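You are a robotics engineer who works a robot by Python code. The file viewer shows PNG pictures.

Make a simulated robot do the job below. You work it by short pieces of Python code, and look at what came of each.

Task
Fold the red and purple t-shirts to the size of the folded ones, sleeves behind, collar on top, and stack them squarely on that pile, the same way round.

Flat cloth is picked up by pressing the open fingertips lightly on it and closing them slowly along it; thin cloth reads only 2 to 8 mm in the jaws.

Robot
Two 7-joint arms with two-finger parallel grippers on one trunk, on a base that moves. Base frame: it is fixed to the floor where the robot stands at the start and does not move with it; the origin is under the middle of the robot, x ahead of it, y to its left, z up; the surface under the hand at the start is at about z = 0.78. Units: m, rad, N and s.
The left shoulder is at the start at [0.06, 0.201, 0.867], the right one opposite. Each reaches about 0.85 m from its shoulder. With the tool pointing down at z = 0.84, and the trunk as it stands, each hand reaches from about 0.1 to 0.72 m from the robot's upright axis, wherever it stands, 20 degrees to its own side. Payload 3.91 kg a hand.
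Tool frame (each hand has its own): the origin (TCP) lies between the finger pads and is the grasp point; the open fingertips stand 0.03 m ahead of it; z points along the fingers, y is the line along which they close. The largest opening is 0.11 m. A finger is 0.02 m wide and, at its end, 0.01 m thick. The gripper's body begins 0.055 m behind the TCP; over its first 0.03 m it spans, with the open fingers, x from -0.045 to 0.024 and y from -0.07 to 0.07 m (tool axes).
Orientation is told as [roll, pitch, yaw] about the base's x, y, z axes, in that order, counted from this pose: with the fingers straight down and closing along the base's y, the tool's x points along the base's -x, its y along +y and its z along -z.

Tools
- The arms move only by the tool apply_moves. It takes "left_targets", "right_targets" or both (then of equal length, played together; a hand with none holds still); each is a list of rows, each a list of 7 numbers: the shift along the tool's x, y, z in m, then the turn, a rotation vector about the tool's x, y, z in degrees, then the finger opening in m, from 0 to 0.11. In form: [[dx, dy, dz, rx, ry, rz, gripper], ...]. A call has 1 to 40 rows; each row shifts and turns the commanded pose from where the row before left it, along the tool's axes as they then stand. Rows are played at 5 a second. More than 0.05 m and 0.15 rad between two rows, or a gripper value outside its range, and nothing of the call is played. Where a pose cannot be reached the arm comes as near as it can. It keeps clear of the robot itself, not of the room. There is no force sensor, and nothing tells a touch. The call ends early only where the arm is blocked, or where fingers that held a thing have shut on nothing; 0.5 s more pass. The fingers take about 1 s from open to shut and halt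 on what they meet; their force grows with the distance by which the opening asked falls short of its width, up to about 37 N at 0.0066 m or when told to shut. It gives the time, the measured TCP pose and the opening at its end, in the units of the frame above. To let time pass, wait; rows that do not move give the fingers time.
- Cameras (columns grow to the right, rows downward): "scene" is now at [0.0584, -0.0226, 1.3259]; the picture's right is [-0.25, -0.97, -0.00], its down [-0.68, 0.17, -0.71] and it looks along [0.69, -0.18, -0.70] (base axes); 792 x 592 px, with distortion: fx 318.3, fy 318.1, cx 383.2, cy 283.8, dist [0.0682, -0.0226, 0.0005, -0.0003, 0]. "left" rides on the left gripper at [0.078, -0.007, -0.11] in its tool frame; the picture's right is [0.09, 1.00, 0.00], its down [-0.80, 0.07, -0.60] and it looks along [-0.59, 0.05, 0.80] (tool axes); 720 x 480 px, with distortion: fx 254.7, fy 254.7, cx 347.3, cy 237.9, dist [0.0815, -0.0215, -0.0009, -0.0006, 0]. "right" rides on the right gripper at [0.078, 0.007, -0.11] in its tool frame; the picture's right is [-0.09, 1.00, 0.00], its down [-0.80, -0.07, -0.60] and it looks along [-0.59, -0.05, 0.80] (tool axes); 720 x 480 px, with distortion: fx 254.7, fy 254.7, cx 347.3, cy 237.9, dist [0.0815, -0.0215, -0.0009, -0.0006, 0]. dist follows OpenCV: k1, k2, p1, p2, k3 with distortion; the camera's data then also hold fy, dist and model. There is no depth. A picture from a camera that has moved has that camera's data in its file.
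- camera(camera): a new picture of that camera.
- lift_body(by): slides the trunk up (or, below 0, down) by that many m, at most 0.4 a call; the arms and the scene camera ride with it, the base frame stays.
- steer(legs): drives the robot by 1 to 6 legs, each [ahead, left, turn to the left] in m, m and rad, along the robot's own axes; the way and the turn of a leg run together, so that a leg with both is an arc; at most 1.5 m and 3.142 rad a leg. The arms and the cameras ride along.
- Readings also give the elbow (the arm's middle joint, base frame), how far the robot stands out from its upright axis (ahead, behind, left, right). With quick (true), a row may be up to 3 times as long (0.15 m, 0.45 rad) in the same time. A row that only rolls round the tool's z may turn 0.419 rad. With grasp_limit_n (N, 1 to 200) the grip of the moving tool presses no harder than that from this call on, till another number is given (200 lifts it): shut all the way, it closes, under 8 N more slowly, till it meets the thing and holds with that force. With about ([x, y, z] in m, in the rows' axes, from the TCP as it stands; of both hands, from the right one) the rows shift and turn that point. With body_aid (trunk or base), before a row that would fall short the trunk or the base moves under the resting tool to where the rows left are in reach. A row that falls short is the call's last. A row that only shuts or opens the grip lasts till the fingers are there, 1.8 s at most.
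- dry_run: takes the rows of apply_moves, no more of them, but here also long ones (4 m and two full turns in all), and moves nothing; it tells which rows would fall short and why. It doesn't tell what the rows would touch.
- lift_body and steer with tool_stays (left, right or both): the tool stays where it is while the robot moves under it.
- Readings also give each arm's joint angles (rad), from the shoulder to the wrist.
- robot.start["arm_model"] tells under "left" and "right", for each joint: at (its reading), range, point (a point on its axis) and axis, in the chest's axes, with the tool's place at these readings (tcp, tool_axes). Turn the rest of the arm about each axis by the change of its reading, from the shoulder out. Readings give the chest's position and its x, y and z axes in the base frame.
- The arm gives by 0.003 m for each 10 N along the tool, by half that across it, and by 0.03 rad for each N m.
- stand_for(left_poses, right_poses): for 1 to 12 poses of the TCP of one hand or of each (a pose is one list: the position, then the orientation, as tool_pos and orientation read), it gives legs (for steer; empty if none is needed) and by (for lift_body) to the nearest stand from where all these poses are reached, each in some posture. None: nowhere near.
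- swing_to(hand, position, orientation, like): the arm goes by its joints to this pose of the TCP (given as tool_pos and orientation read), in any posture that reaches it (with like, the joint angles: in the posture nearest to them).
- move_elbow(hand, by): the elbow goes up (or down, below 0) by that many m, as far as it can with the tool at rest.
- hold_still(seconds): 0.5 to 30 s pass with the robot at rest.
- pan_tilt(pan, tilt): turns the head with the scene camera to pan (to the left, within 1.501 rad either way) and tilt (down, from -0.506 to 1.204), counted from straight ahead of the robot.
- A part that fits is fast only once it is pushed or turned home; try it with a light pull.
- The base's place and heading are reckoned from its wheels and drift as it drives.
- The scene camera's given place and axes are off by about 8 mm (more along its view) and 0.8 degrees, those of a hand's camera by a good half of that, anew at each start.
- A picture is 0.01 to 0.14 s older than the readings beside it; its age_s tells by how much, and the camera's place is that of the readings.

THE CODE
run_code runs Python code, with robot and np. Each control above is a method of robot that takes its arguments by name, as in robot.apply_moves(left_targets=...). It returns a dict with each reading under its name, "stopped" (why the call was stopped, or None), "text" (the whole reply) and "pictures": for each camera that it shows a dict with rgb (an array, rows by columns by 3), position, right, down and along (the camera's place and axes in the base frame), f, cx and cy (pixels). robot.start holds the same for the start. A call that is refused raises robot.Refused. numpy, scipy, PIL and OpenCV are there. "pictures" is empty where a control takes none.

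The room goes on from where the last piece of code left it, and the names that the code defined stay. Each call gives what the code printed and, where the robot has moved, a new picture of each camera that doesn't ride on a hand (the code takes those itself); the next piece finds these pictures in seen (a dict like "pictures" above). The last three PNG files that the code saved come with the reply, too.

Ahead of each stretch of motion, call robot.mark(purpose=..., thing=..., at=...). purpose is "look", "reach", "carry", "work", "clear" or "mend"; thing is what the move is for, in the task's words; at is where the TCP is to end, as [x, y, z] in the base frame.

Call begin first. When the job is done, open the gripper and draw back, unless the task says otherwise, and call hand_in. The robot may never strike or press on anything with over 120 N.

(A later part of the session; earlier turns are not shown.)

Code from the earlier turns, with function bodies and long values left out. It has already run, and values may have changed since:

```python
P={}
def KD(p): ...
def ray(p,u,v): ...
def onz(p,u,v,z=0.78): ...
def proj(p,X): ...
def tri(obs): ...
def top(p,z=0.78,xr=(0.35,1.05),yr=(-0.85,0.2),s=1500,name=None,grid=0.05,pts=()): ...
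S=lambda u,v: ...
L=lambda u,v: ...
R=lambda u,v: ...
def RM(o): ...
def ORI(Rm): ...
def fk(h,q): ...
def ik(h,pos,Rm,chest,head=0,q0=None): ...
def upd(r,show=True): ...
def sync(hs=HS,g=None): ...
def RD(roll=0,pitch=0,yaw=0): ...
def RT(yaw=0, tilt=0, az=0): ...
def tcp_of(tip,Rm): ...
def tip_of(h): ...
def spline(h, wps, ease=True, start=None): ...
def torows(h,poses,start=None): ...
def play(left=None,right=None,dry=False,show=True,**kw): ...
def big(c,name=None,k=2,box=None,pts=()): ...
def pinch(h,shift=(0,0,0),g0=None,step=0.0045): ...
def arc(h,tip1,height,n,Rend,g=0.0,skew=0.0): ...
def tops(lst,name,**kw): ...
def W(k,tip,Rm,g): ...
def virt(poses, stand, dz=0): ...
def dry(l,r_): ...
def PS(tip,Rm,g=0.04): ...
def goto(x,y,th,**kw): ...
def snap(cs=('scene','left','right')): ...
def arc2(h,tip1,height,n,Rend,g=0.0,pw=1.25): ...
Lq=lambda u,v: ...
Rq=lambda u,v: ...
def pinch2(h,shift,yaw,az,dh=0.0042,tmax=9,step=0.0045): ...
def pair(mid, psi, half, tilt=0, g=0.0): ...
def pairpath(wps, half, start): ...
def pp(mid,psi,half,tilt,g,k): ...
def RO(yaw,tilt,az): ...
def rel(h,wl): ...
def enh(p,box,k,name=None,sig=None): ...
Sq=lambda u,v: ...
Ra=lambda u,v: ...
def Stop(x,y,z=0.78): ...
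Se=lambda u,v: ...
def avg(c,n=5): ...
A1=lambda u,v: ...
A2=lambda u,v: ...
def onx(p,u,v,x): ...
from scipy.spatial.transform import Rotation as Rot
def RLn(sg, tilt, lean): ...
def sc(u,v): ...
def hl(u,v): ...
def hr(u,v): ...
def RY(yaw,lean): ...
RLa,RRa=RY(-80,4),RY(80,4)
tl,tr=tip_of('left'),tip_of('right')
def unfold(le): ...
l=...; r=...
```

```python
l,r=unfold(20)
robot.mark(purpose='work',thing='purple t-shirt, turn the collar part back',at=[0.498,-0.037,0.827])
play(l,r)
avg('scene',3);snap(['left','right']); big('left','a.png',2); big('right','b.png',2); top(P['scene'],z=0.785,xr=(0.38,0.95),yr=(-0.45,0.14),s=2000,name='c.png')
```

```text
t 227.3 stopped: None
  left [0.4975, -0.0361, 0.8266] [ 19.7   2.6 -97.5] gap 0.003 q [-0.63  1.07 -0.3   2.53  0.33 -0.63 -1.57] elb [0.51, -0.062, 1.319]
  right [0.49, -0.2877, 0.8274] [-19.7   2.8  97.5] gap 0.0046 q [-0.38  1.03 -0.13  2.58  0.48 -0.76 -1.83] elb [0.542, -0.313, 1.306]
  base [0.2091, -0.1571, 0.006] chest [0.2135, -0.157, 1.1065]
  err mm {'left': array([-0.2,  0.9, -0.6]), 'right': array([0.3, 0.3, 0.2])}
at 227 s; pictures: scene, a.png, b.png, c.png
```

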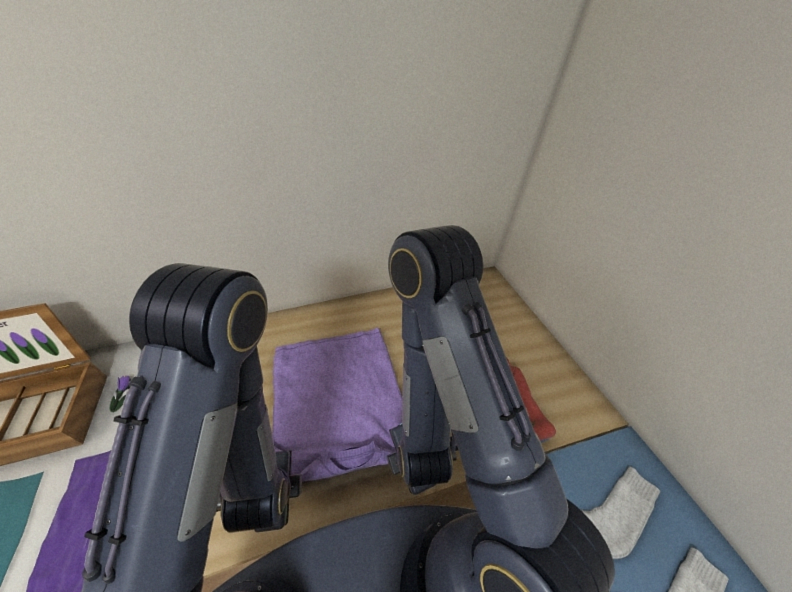

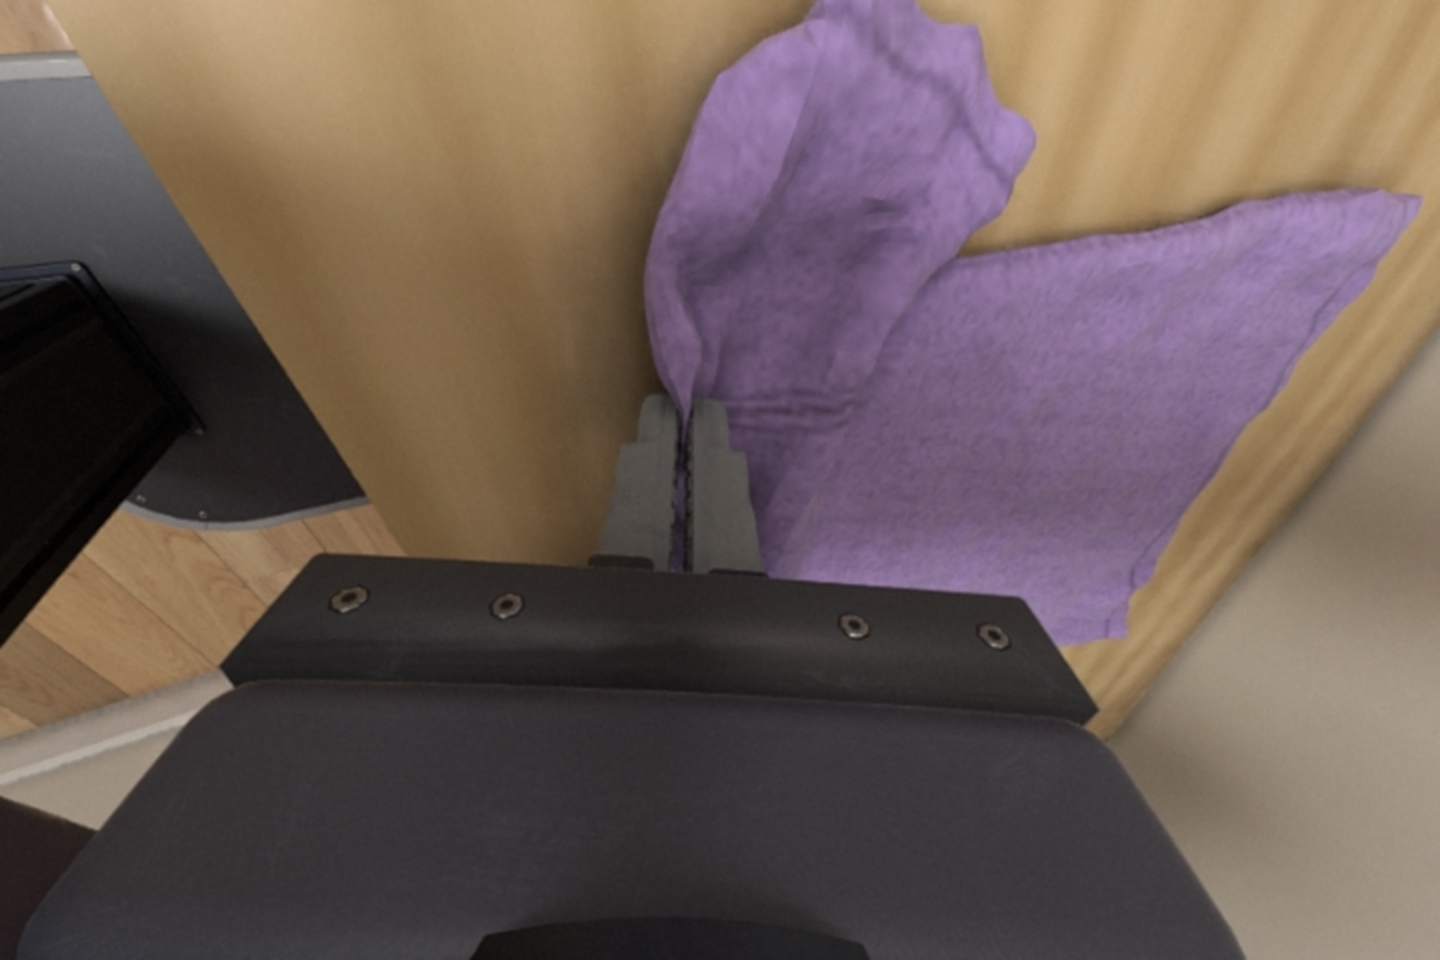

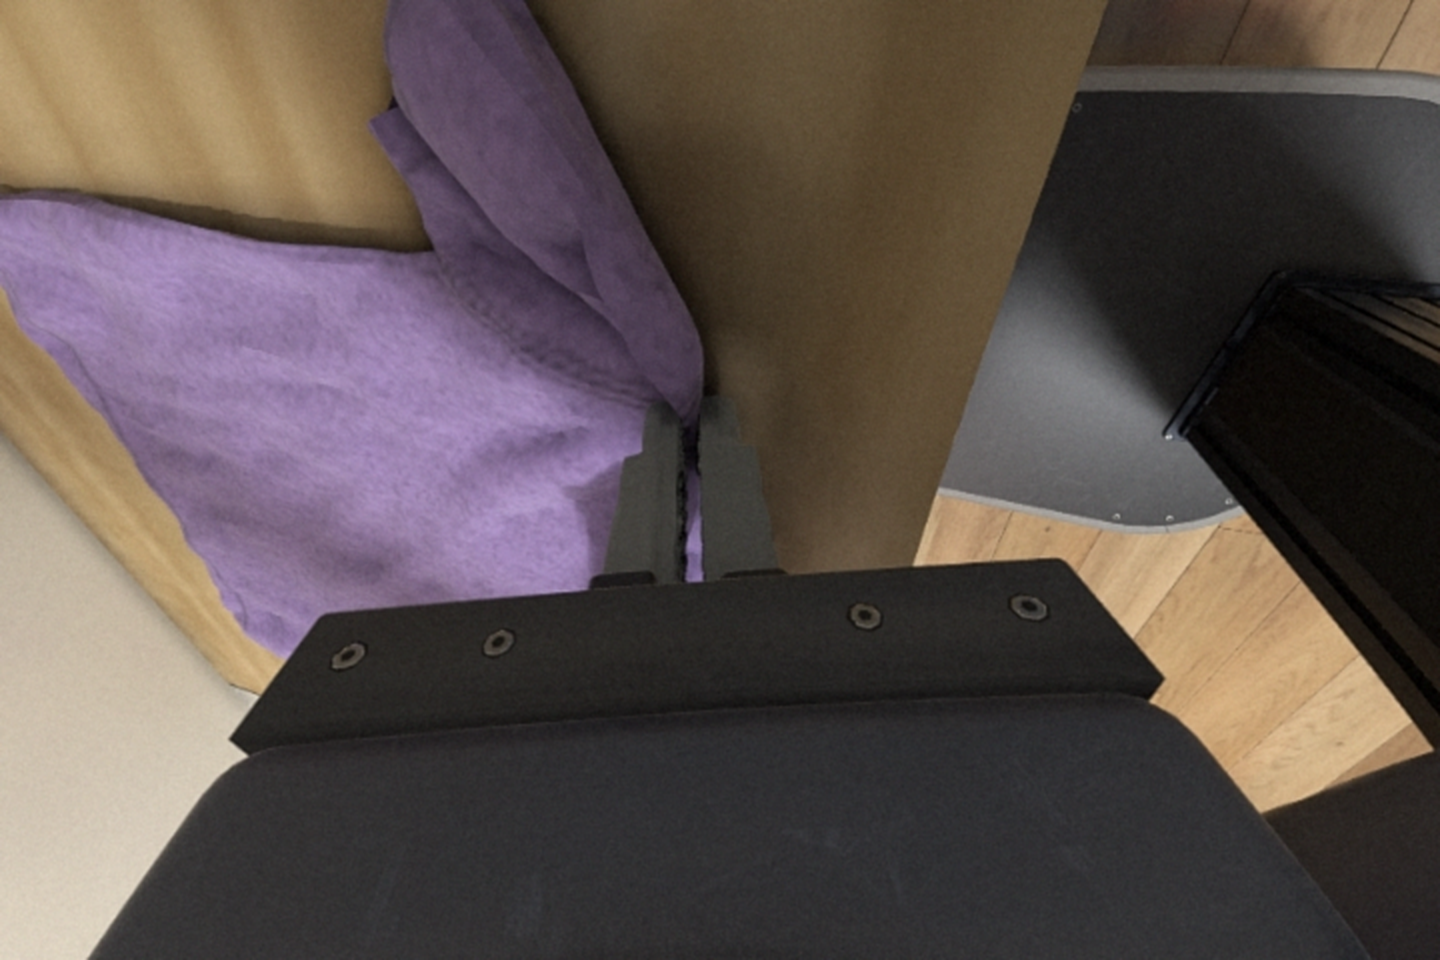

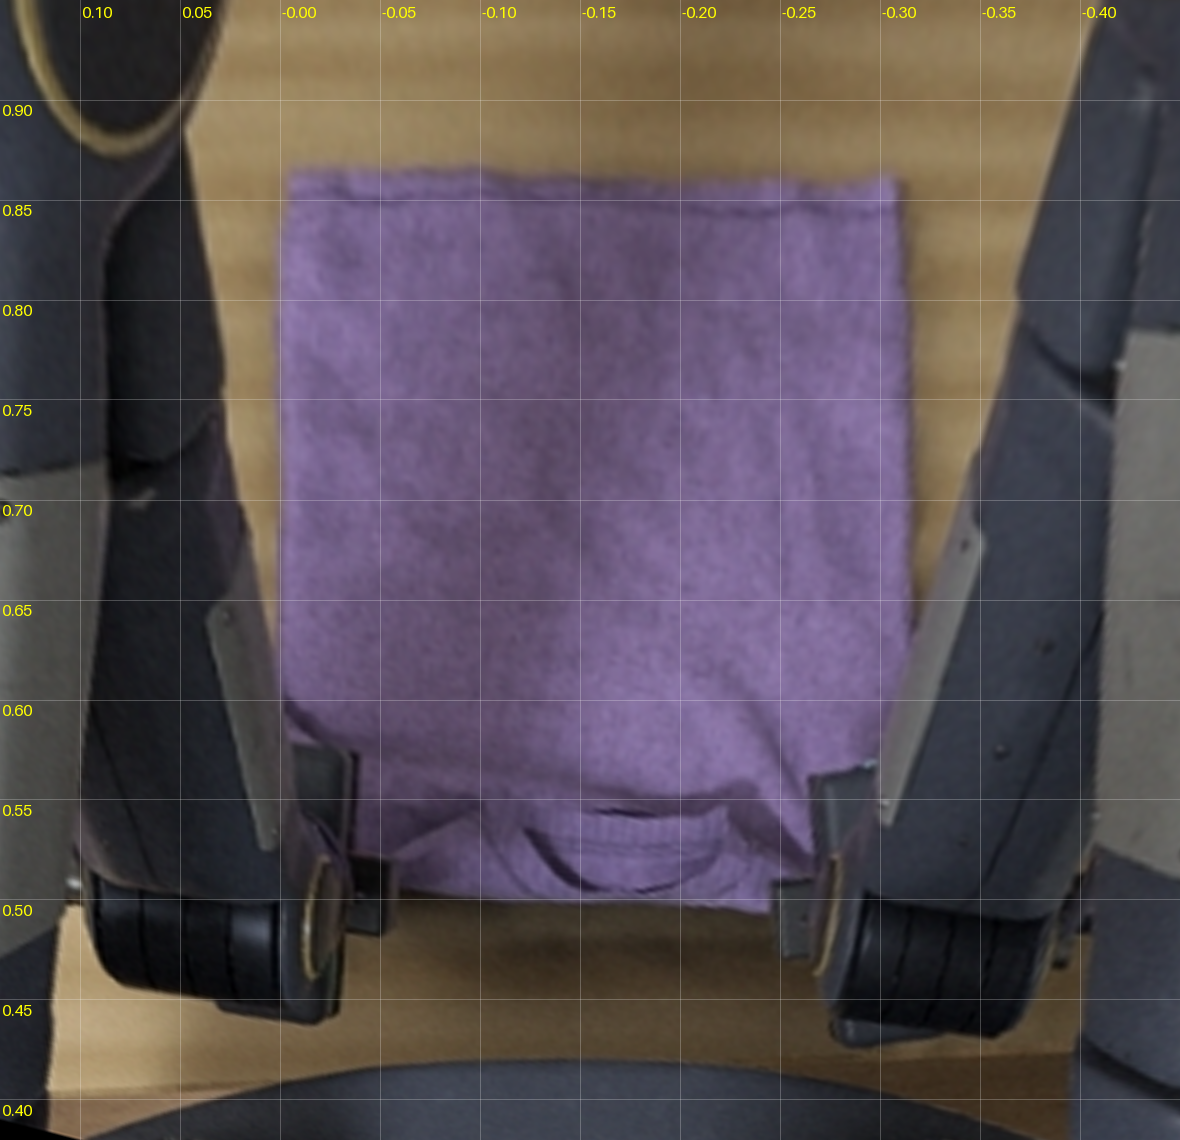

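```python
tl,tr=tip_of('left'),tip_of('right')
lw=[W(3,tl+[-0.004,0,-0.004],RY(-98,16),0.026),W(7,tl+[-0.034,0,-0.007],RY(-98,7),0.028),W(10,tl+[-0.05,0.004,0.004],RY(-97,3),0.03),W(14,[0.47,0.0,0.87],RY(-92,2),0.04),W(19,[0.53,0.085,0.90],RY(-80,0),0.04)]
rw=[W(3,tr+[-0.004,0,-0.004],RY(98,16),0.026),W(7,tr+[-0.034,0,-0.007],RY(98,7),0.028),W(10,tr+[-0.048,-0.004,0.004],RY(97,3),0.03),W(14,[0.465,-0.32,0.87],RY(92,2),0.04),W(19,[0.53,-0.40,0.91],RY(80,0),0.04)]
l=spline('left',lw); r=spline('right',rw)
d=play(l,r,dry=True); print(d['text'][:500])
if 'short' not in d['text']:
    robot.mark(purpose='clear',thing='purple t-shirt, shoulders',at=[0.53,0.085,0.93])
    play(l,r)
    avg('scene',4);snap(['left','right']); big('left','a.png',2); big('right','b.png',2); top(P['scene'],z=0.785,xr=(0.38,0.95),yr=(-0.45,0.14),s=2000,name='c.png')
```

```text
left rows 19 max step 0.0269 turn 0.042
right rows 19 max step 0.0274 turn 0.042
left hand would fall short: row 9 (row 9: the arm would meet the robot's body; short by 0.007 m and 0.017 rad; another posture of the arm reaches the last pose; with body_aid the robot looks for a place from which the rows are in reach)
right hand would fall short: row 6, 7, 8, 9, 10 (row 6: the arm would meet the robot's body; short by 0.005 m and 0.017 rad; another posture of the arm reaches the last pose; with body_aid the robot looks for a place from which the rows are in reach)
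left hand would fall short: row 9 (row 9: the arm would meet the robot's body; short by 0.007 m and 0.017 rad; another posture of the arm reaches the last pose; with body_aid the robot looks for a place from which the rows are in reach)
right hand would fall short: row 6, 7, 8, 9, 10 (row 6: the arm would meet the robot's body; short by 0.005 m and 0.017 rad; another posture of the arm reaches the last pose; with body_aid the robot looks for a place from which the rows are in reach)
at 227 s; pictures: scene
```

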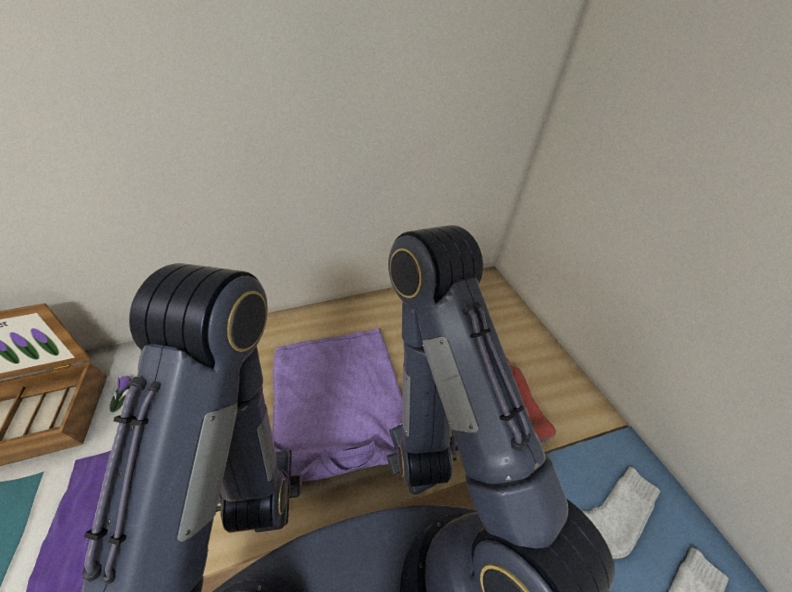

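```python
lw=[W(3,tl+[-0.004,0,-0.003],RY(-98,12),0.026),W(7,tl+[-0.032,0,-0.006],RY(-98,-4),0.028),W(10,tl+[-0.046,0.004,0.005],RY(-97,-11),0.03),W(14,[0.485,0.0,0.87],RY(-92,-8),0.04),W(19,[0.54,0.085,0.90],RY(-80,0),0.04)]
rw=[W(3,tr+[-0.004,0,-0.003],RY(98,12),0.026),W(7,tr+[-0.030,0,-0.006],RY(98,-4),0.028),W(10,tr+[-0.043,-0.004,0.005],RY(97,-11),0.03),W(14,[0.485,-0.32,0.87],RY(92,-8),0.04),W(19,[0.54,-0.40,0.92],RY(80,0),0.04)]
l=spline('left',lw); r=spline('right',rw)
d=play(l,r,dry=True)
if 'short' not in d['text']:
    robot.mark(purpose='clear',thing='purple t-shirt, shoulders',at=[0.54,0.085,0.93])
    play(l,r)
    avg('scene',4);snap(['left','right']); big('left','a.png',2); big('right','b.png',2); top(P['scene'],z=0.785,xr=(0.38,0.95),yr=(-0.45,0.14),s=2000,name='c.png')
```

```text
left rows 19 max step 0.0246 turn 0.07
right rows 19 max step 0.0245 turn 0.07
every row is in reach
t 232.2 stopped: None
  left [0.5397, 0.085, 0.9293] [ -0.1   0.2 -80.1] gap 0.0403 q [-0.64  0.53 -0.87  2.28  0.12  0.45 -1.66] elb [0.407, 0.049, 1.416]
  right [0.5398, -0.3996, 0.95] [ 0.1  0.2 80.1] gap 0.0403 q [-0.87  0.59 -1.16  2.28  0.36  0.56 -1.9 ] elb [0.394, -0.319, 1.42]
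  base [0.2091, -0.1571, 0.006] chest [0.2132, -0.1567, 1.1069]
  err mm {'left': array([-0.3,  0. , -0.7]), 'right': array([-0.2,  0.4, -0. ])}
at 232 s; pictures: scene, a.png, b.png, c.png
```

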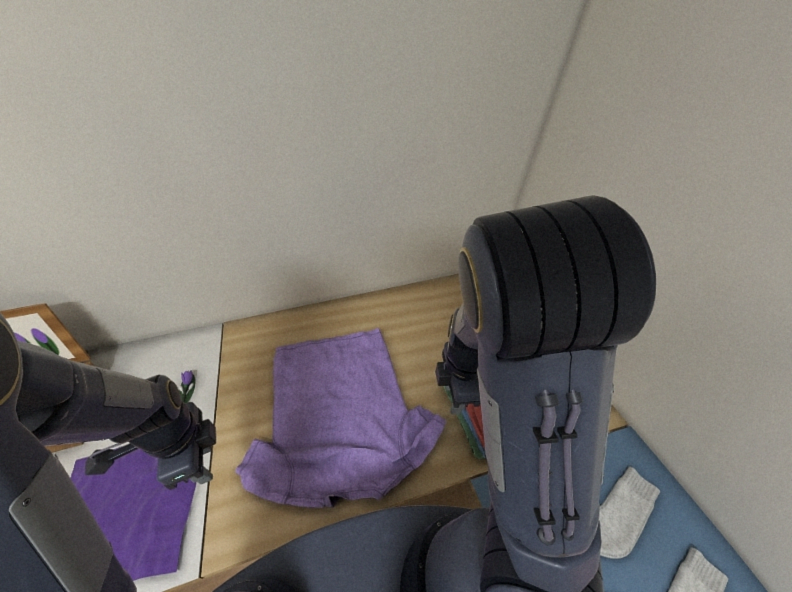

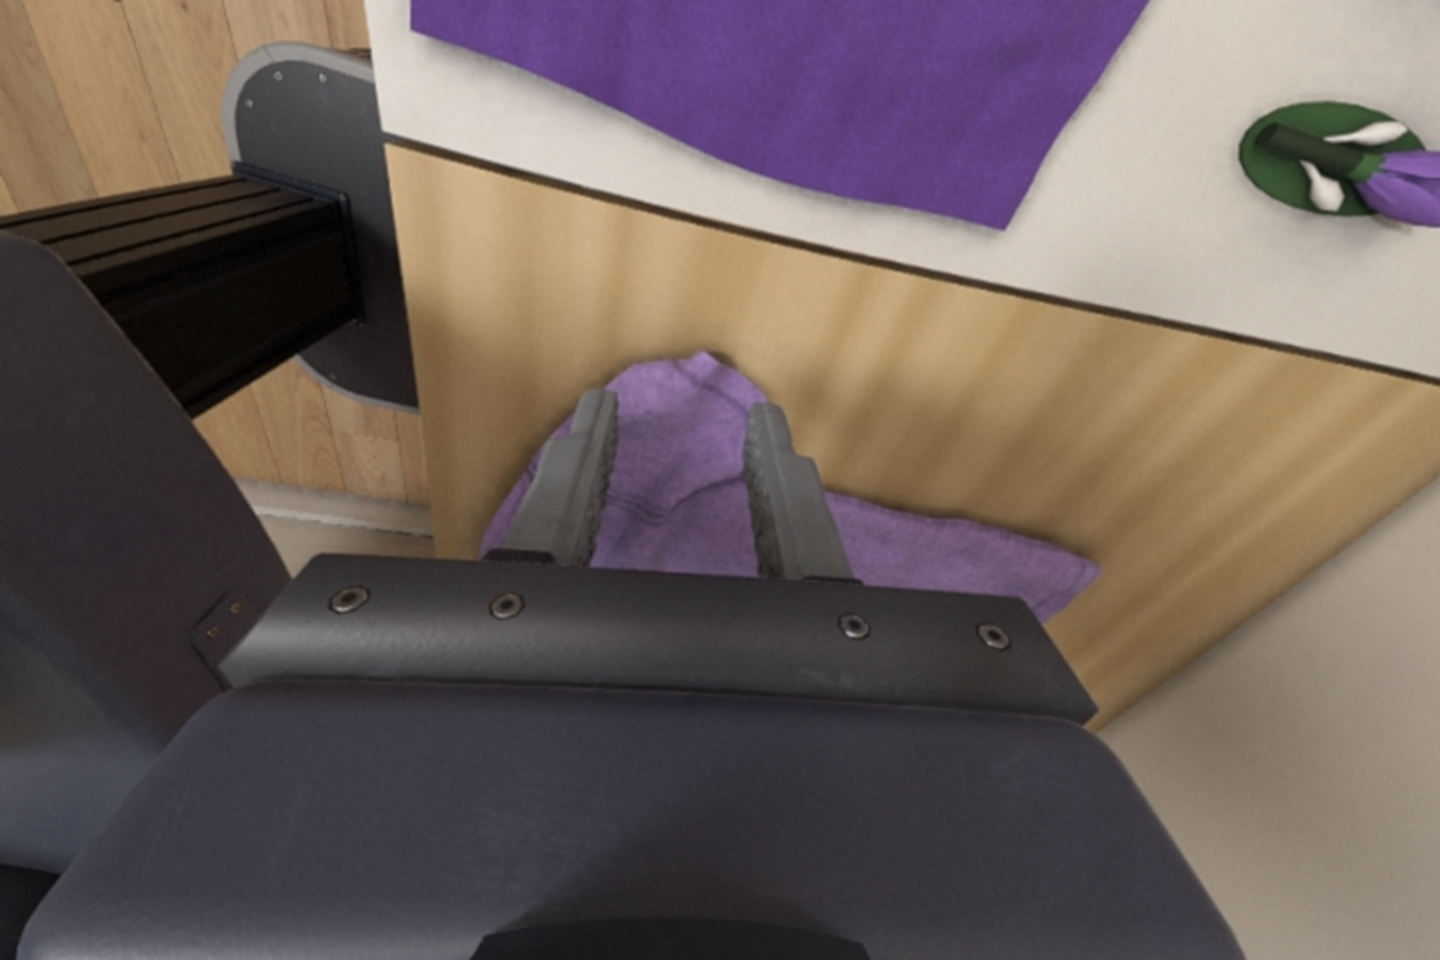

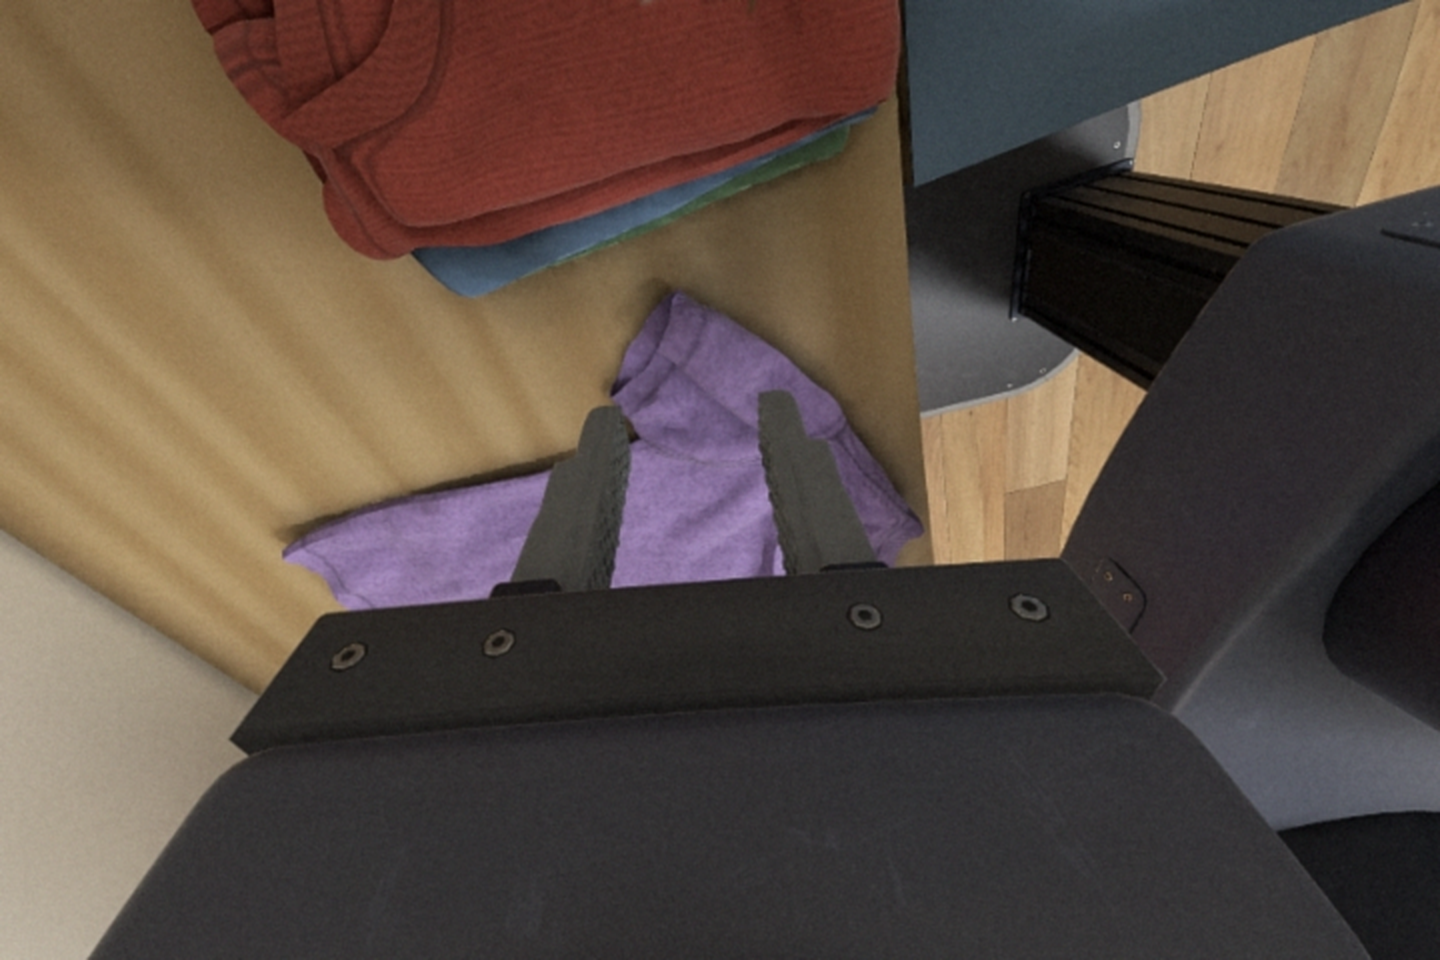

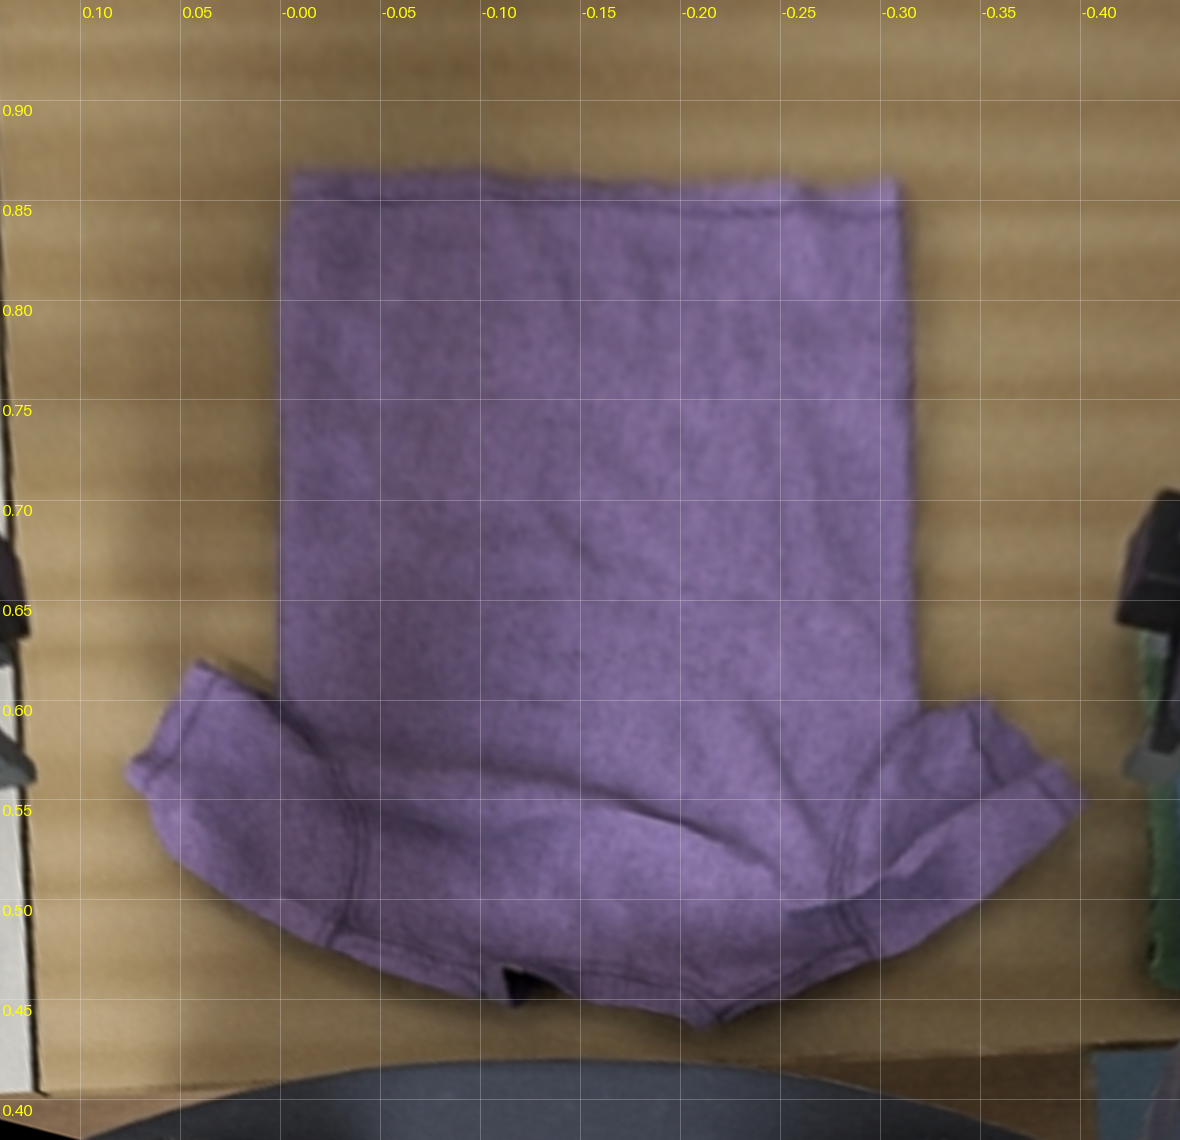

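```python
import inspect
def RTL(yaw,side,lean):
    # side: fingers lean toward +y (deg), lean: toward +x (deg)
    return Rot.from_rotvec([np.radians(side),0,0]).as_matrix()@Rot.from_rotvec([0,-np.radians(lean),0]).as_matrix()@RT(yaw,0,0)
print(RTL(0,20,0)[:,2],RTL(0,0,20)[:,2])
for le in (10,20):
  L=[PS([0.565,0.06,0.84],RTL(0,0,0)),PS([0.565,0.06,0.78],RTL(0,0,0)),PS([0.565,-0.07,0.87],RTL(0,10,0)),PS([0.565,-0.18,0.80],RTL(0,22,0)),PS([0.565,-0.22,0.80],RTL(0,22,0))]
  R=[PS([0.835,-0.012,0.84],RTL(0,0,le)),PS([0.835,-0.012,0.78],RTL(0,0,le)),PS([0.835,-0.07,0.83],RTL(0,10,le)),PS([0.835,-0.107,0.80],RTL(0,22,le)),PS([0.835,-0.147,0.80],RTL(0,22,le))]
  d=dry(L,R); print(le,d if not isinstance(d,dict) else d['text'])
```

```text
[ 0.      0.342  -0.9397] [ 0.342   0.     -0.9397]
10 left hand would fall short: row 3, 4 (row 3: the arm would meet the other arm; short by 0.051 m and 0.052 rad; another posture of the arm reaches the last pose; with body_aid the robot looks for a place from which the rows are in reach)
20 left hand would fall short: row 3 (row 3: the arm would meet the other arm; short by 0.091 m and 0.105 rad; another posture of the arm reaches the last pose; with body_aid the robot looks for a place from which the rows are in reach)
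at 232 s; pictures: scene
```

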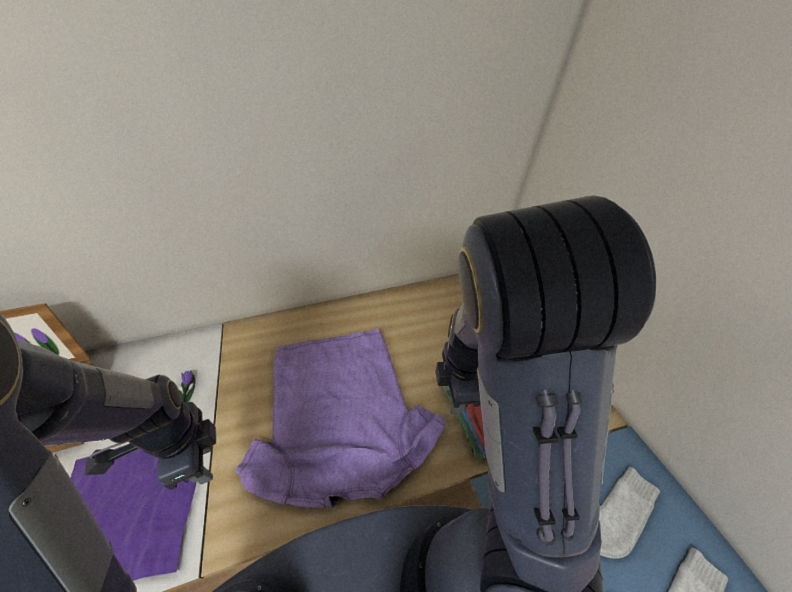

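```python
def seqs(le,yawn=0,yawf=0):
  N=[PS([0.565,0.03,0.87],RTL(yawn,0,0)),PS([0.565,0.06,0.78],RTL(yawn,0,0)),PS([0.565,-0.07,0.87],RTL(yawn,10,0)),PS([0.565,-0.18,0.80],RTL(yawn,22,0)),PS([0.565,-0.22,0.80],RTL(yawn,22,0))]
  F=[PS([0.835,-0.012,0.84],RTL(yawf,0,le)),PS([0.835,-0.012,0.78],RTL(yawf,0,le)),PS([0.835,-0.07,0.83],RTL(yawf,10,le)),PS([0.835,-0.107,0.80],RTL(yawf,22,le)),PS([0.835,-0.147,0.80],RTL(yawf,22,le))]
  return N,F
import io,contextlib
def qd(L,R):
    b=io.StringIO()
    with contextlib.redirect_stdout(b):
        d=dry(L,R)
    t=d['text'] if isinstance(d,dict) else (d if isinstance(d,str) else b.getvalue())
    return t.replace('; with body_aid the robot looks for a place from which the rows are in reach','')[:330]
for st in [None,(0.209,-0.05,-0.3),(0.22,0.0,-0.5),(0.22,0.1,-0.6),(0.23,0.15,-0.8),(0.209,-0.157,-0.4)]:
    N,F=seqs(12)
    if st: N,F=virt(N,st),virt(F,st)
    print(st,qd(F,N))
```

```text
None left hand would fall short: row 2 (row 2: the arm would meet the other arm; short by 0.021 m and 0.0 rad; another posture of the arm reaches the last pose)
(0.209, -0.05, -0.3) left hand would fall short: row 2 (row 2: the arm would meet the other arm; short by 0.011 m and 0.0 rad; another posture of the arm reaches the last pose)
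(0.22, 0.0, -0.5) right hand would fall short: row 2 (row 2: the arm would meet the robot's body; short by 0.016 m and 0.0 rad; another posture of the arm reaches the last pose)
(0.22, 0.1, -0.6) every row is in reach
(0.23, 0.15, -0.8) every row is in reach
(0.209, -0.157, -0.4) every row is in reach
at 232 s; pictures: scene
```

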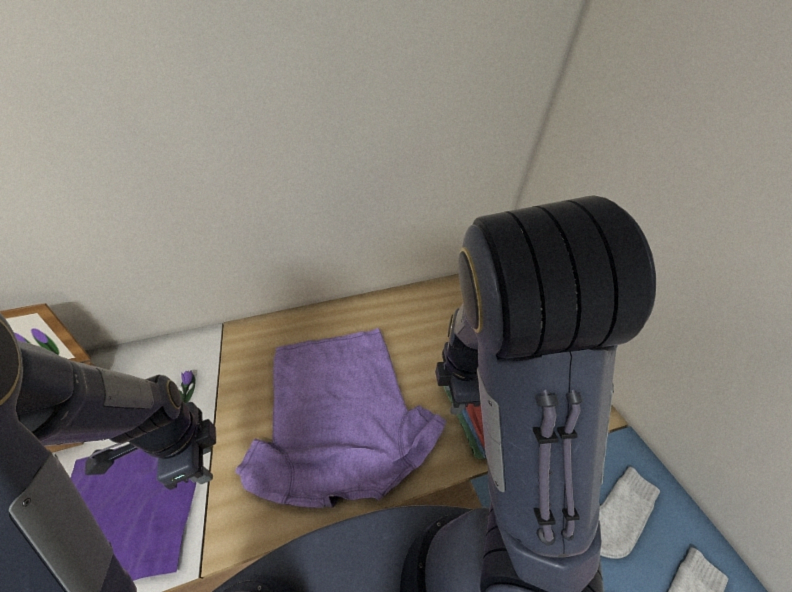

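```python
def seqs(le,ln,m=1):
  yy=lambda y:(-0.16+(y+0.16)*m)
  N=[PS([0.565,yy(0.0),0.87],RTL(0,0,ln)),PS([0.565,yy(0.06),0.84],RTL(0,0,ln)),PS([0.565,yy(0.06),0.78],RTL(0,0,ln)),PS([0.565,yy(0.02),0.85],RTL(0,5*m,ln)),PS([0.565,yy(-0.07),0.87],RTL(0,10*m,ln)),PS([0.565,yy(-0.18),0.80],RTL(0,22*m,ln)),PS([0.565,yy(-0.22),0.80],RTL(0,22*m,ln))]
  F=[PS([0.80,yy(0.02),0.87],RTL(0,0,le)),PS([0.835,yy(-0.012),0.84],RTL(0,0,le)),PS([0.835,yy(-0.012),0.78],RTL(0,0,le)),PS([0.835,yy(-0.035),0.81],RTL(0,5*m,le)),PS([0.835,yy(-0.07),0.83],RTL(0,10*m,le)),PS([0.835,yy(-0.107),0.80],RTL(0,22*m,le)),PS([0.835,yy(-0.147),0.80],RTL(0,22*m,le))]
  return N,F
for st in [None,(0.209,-0.157,-0.2),(0.209,-0.157,-0.35)]:
  for le in (0,10):
    for ln in (0,12,22):
        N,F=seqs(le,ln)
        if st: N,F=virt(N,st),virt(F,st)
        print(st,le,ln,qd(F,N)[:150].replace('\n',' | '))
```

```text
None 0 0 every row is in reach
None 0 12 every row is in reach
None 0 22 left hand would fall short: row 2 (row 2: the arm would meet the other arm; short by 0.048 m and 0.0 rad; another posture of the arm reaches the last 
None 10 0 left hand would fall short: row 3 (row 3: the arm would meet the other arm; short by 0.051 m and 0.0 rad; another posture of the arm reaches the last 
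None 10 12 left hand would fall short: row 2 (row 2: the arm would meet the other arm; short by 0.02 m and 0.0 rad; another posture of the arm reaches the last p
None 10 22 left hand would fall short: row 2 (row 2: the arm would meet the other arm; short by 0.048 m and 0.0 rad; another posture of the arm reaches the last 
(0.209, -0.157, -0.2) 0 0 every row is in reach
(0.209, -0.157, -0.2) 0 12 left hand would fall short: row 5 (row 5: the arm would meet the other arm; short by 0.007 m and 0.017 rad; another posture of the arm reaches the las
(0.209, -0.157, -0.2) 0 22 left hand would fall short: row 6 (row 6: the arm would meet the other arm; short by 0.045 m and 0.175 rad; another posture of the arm reaches the las
(0.209, -0.157, -0.2) 10 0 every row is in reach
(0.209, -0.157, -0.2) 10 12 right hand would fall short: row 4, 5 (row 4: the arm would meet the robot's body; short by 0.051 m and 0.052 rad; another posture of the arm reaches 
(0.209, -0.157, -0.2) 10 22 right hand would fall short: row 4, 5 (row 4: the arm would meet the robot's body; short by 0.059 m and 0.07 rad; another posture of the arm reaches t
(0.209, -0.157, -0.35) 0 0 left hand would fall short: row 1 (row 1: the arm would meet the other arm; short by 0.007 m and 0.052 rad; another posture of the arm reaches the las
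(0.209, -0.157, -0.35) 0 12 every row is in reach
(0.209, -0.157, -0.35) 0 22 left hand would fall short: row 2 (row 2: the arm would meet the other arm; short by 0.02 m and 0.0 rad; another posture of the arm reaches the last p
(0.209, -0.157, -0.35) 10 0 left hand would fall short: row 1 (row 1: the arm would meet the other arm; short by 0.006 m and 0.052 rad; another posture of the arm reaches the las
(0.209, -0.157, -0.35) 10 12 every row is in reach
(0.209, -0.157, -0.35) 10 22 left hand would fall short: row 2 (row 2: the arm would meet the other arm; short by 0.009 m and 0.0 rad; another posture of the arm reaches the last
at 232 s; pictures: scene
```

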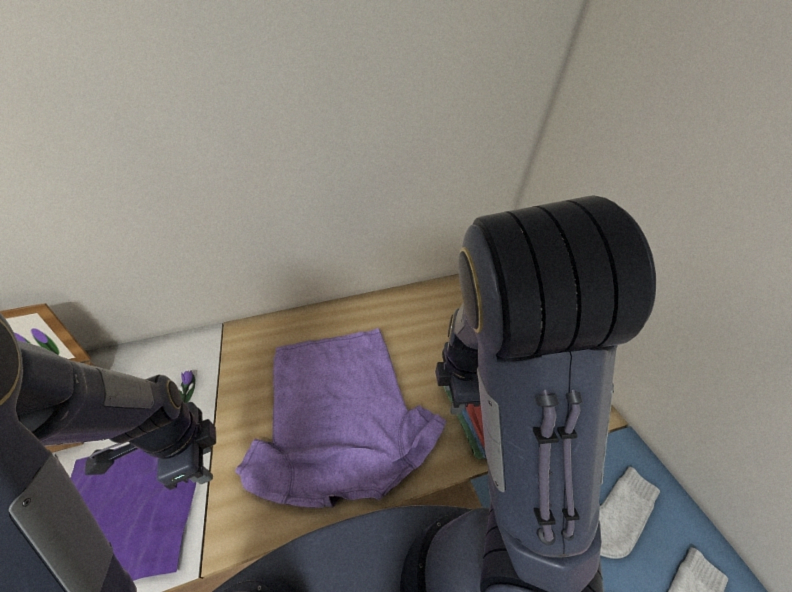

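```python
R0=RTL(0,0,0)
l=spline('left',[W(9,[0.70,0.06,0.895],RT(-40,0,0),0.04),W(18,[0.828,-0.012,0.85],R0,0.04),W(24,[0.832,-0.012,0.835],R0,0.04)])
r=spline('right',[W(8,[0.555,-0.26,0.91],RT(55,0,0),0.04),W(17,[0.562,-0.03,0.875],RT(12,0,0),0.04),W(24,[0.562,0.058,0.84],R0,0.04)])
N,F=seqs(0,0)
t=qd(l+F[2:],r+N[2:]); print(t)
d=play(l,r,dry=True)
if 'short' not in d['text'] and 'short' not in t:
    robot.mark(purpose='reach',thing='purple t-shirt, left cuff and hem corner',at=[0.562,0.058,0.87])
    play(l,r)
    snap(['scene']);avg('left',2);avg('right',2); big('left','a.png',2); big('right','b.png',2)
```

```text
every row is in reach
left rows 24 max step 0.0221 turn 0.078
right rows 24 max step 0.0293 turn 0.083
every row is in reach
t 240.9 stopped: None
  left [0.8319, -0.0107, 0.8646] [ 0.2 -0.2  0. ] gap 0.0403 q [ 0.14  1.22  0.47  1.05 -0.91  1.13  0.53] elb [0.584, 0.129, 1.202]
  right [0.562, 0.0589, 0.8697] [-0.1  0.  -0.1] gap 0.0403 q [-1.28  1.38 -0.6   1.36  0.55  0.87  0.62] elb [0.365, -0.08, 1.277]
  base [0.2091, -0.1571, 0.006] chest [0.2139, -0.1554, 1.1071]
  err mm {'left': array([-0.1,  1.3, -0.4]), 'right': array([ 0. ,  0.9, -0.3])}
at 241 s; pictures: scene, a.png, b.png
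```

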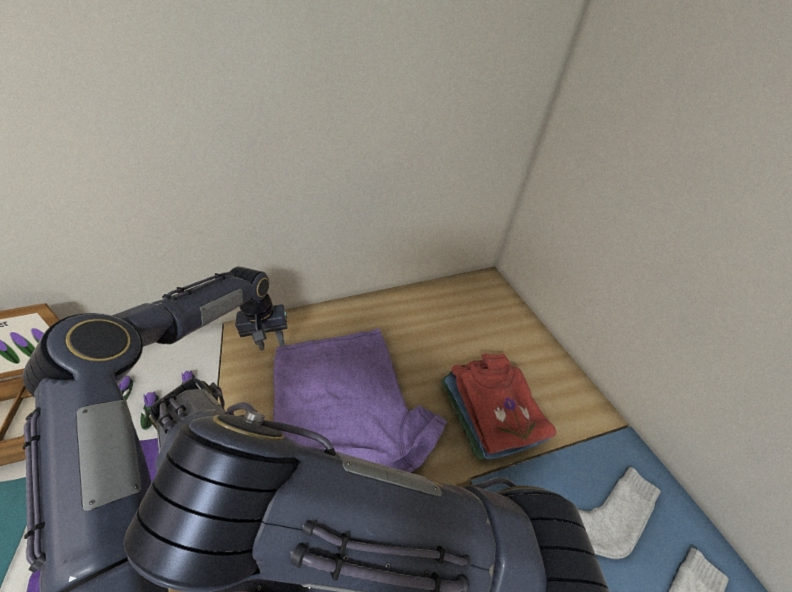

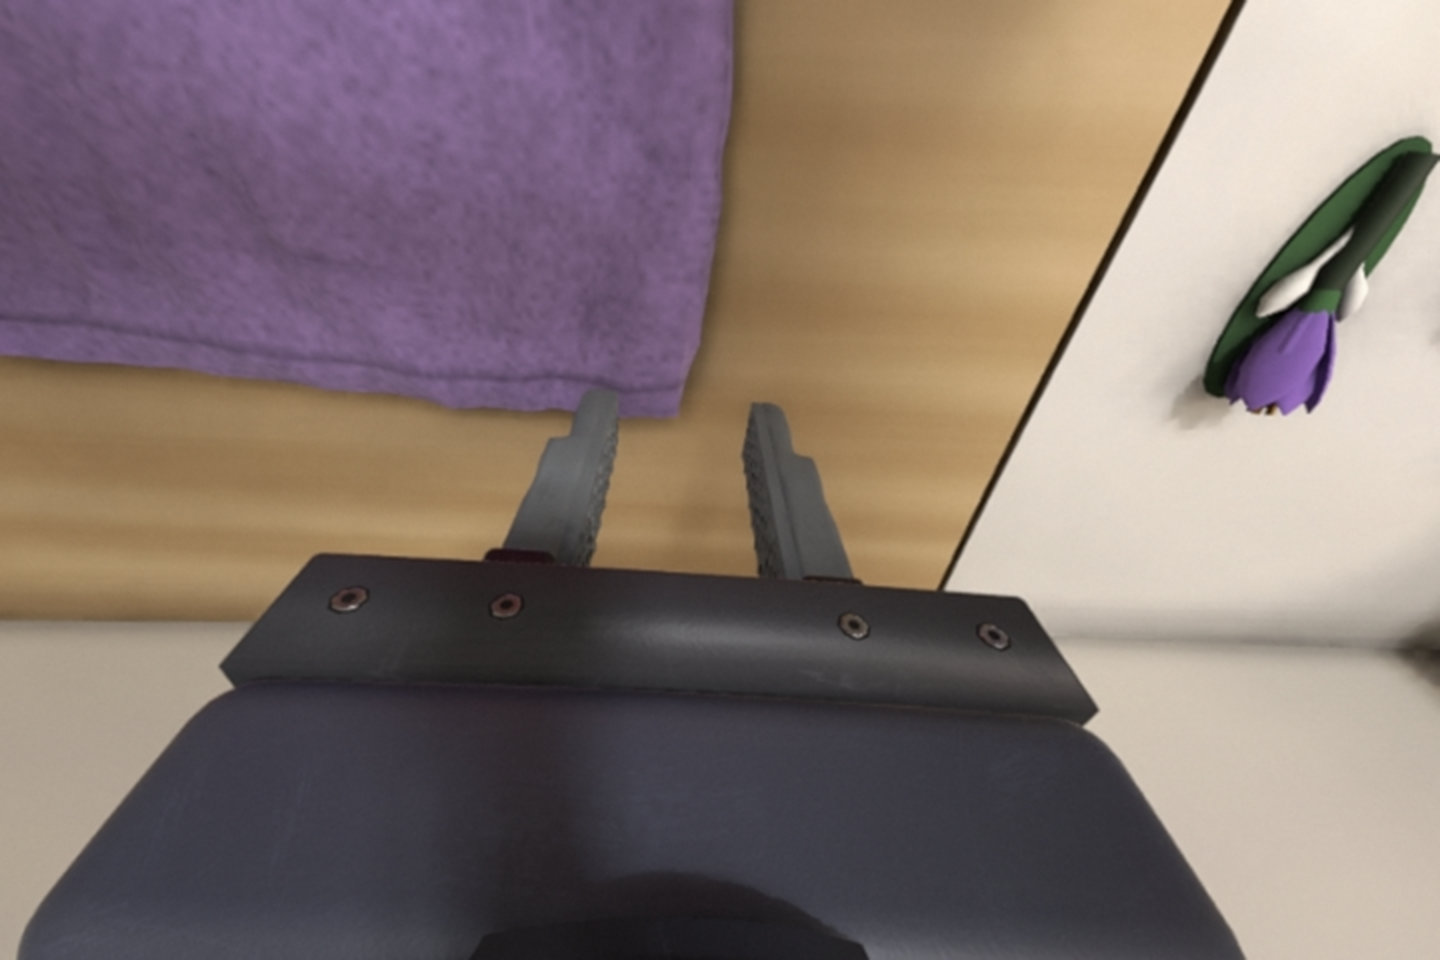

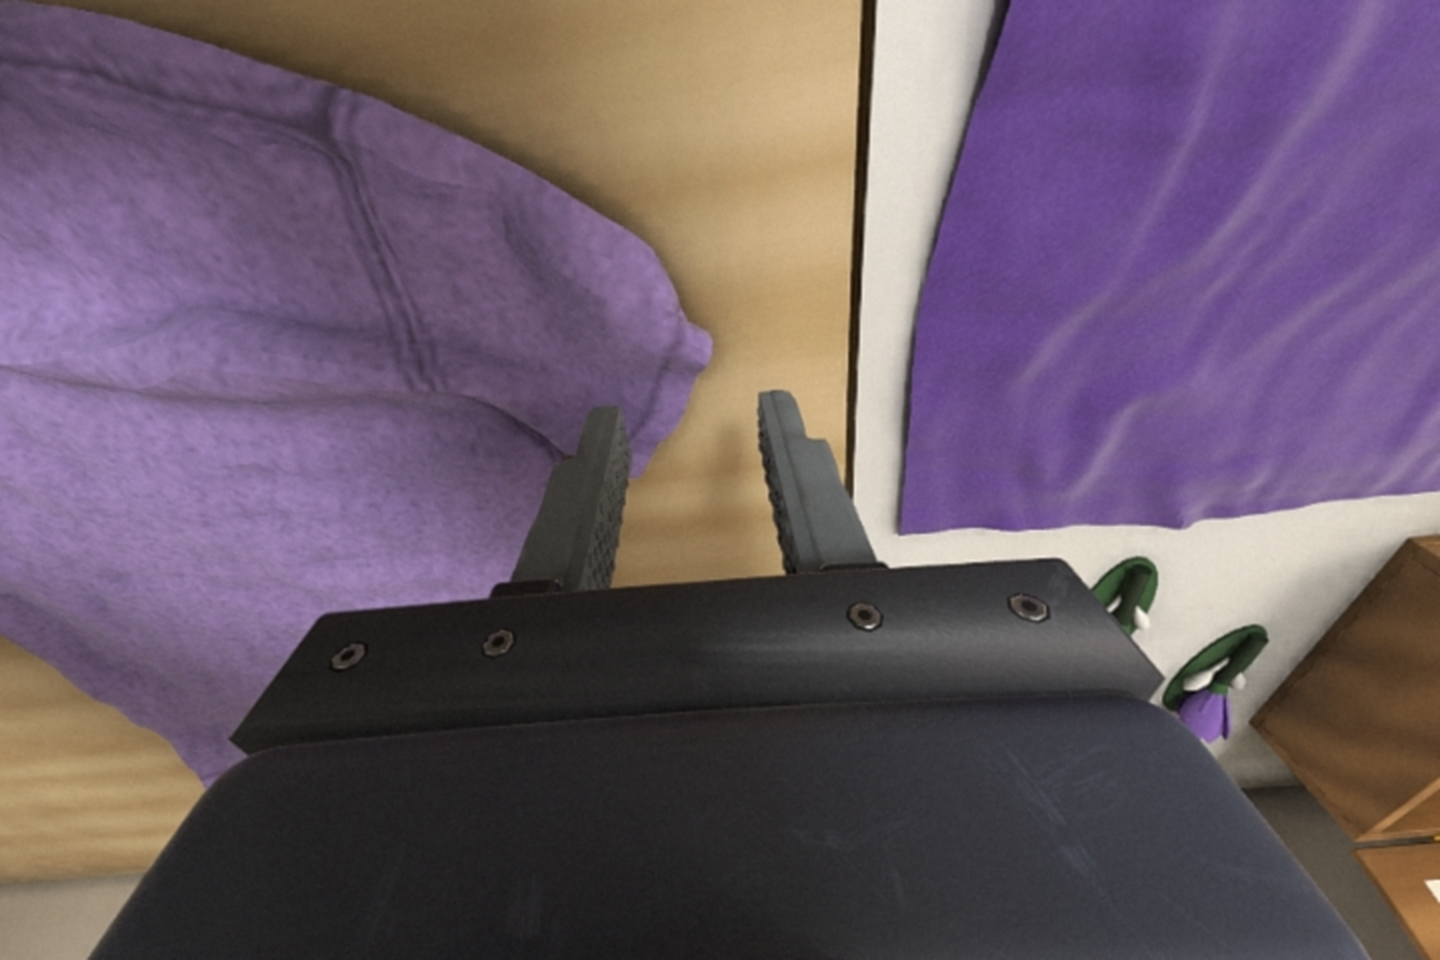

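```python
top(P['left'],z=0.783,xr=(0.70,0.90),yr=(-0.22,0.06),s=3500,name='a.png',grid=0.02)
top(P['right'],z=0.786,xr=(0.42,0.72),yr=(-0.2,0.11),s=3500,name='b.png',grid=0.02)
avg('scene',4)
top(P['scene'],z=0.785,xr=(0.38,0.95),yr=(-0.45,0.14),s=2000,name='c.png')
```

```text
at 241 s; pictures: a.png, b.png, c.png
```

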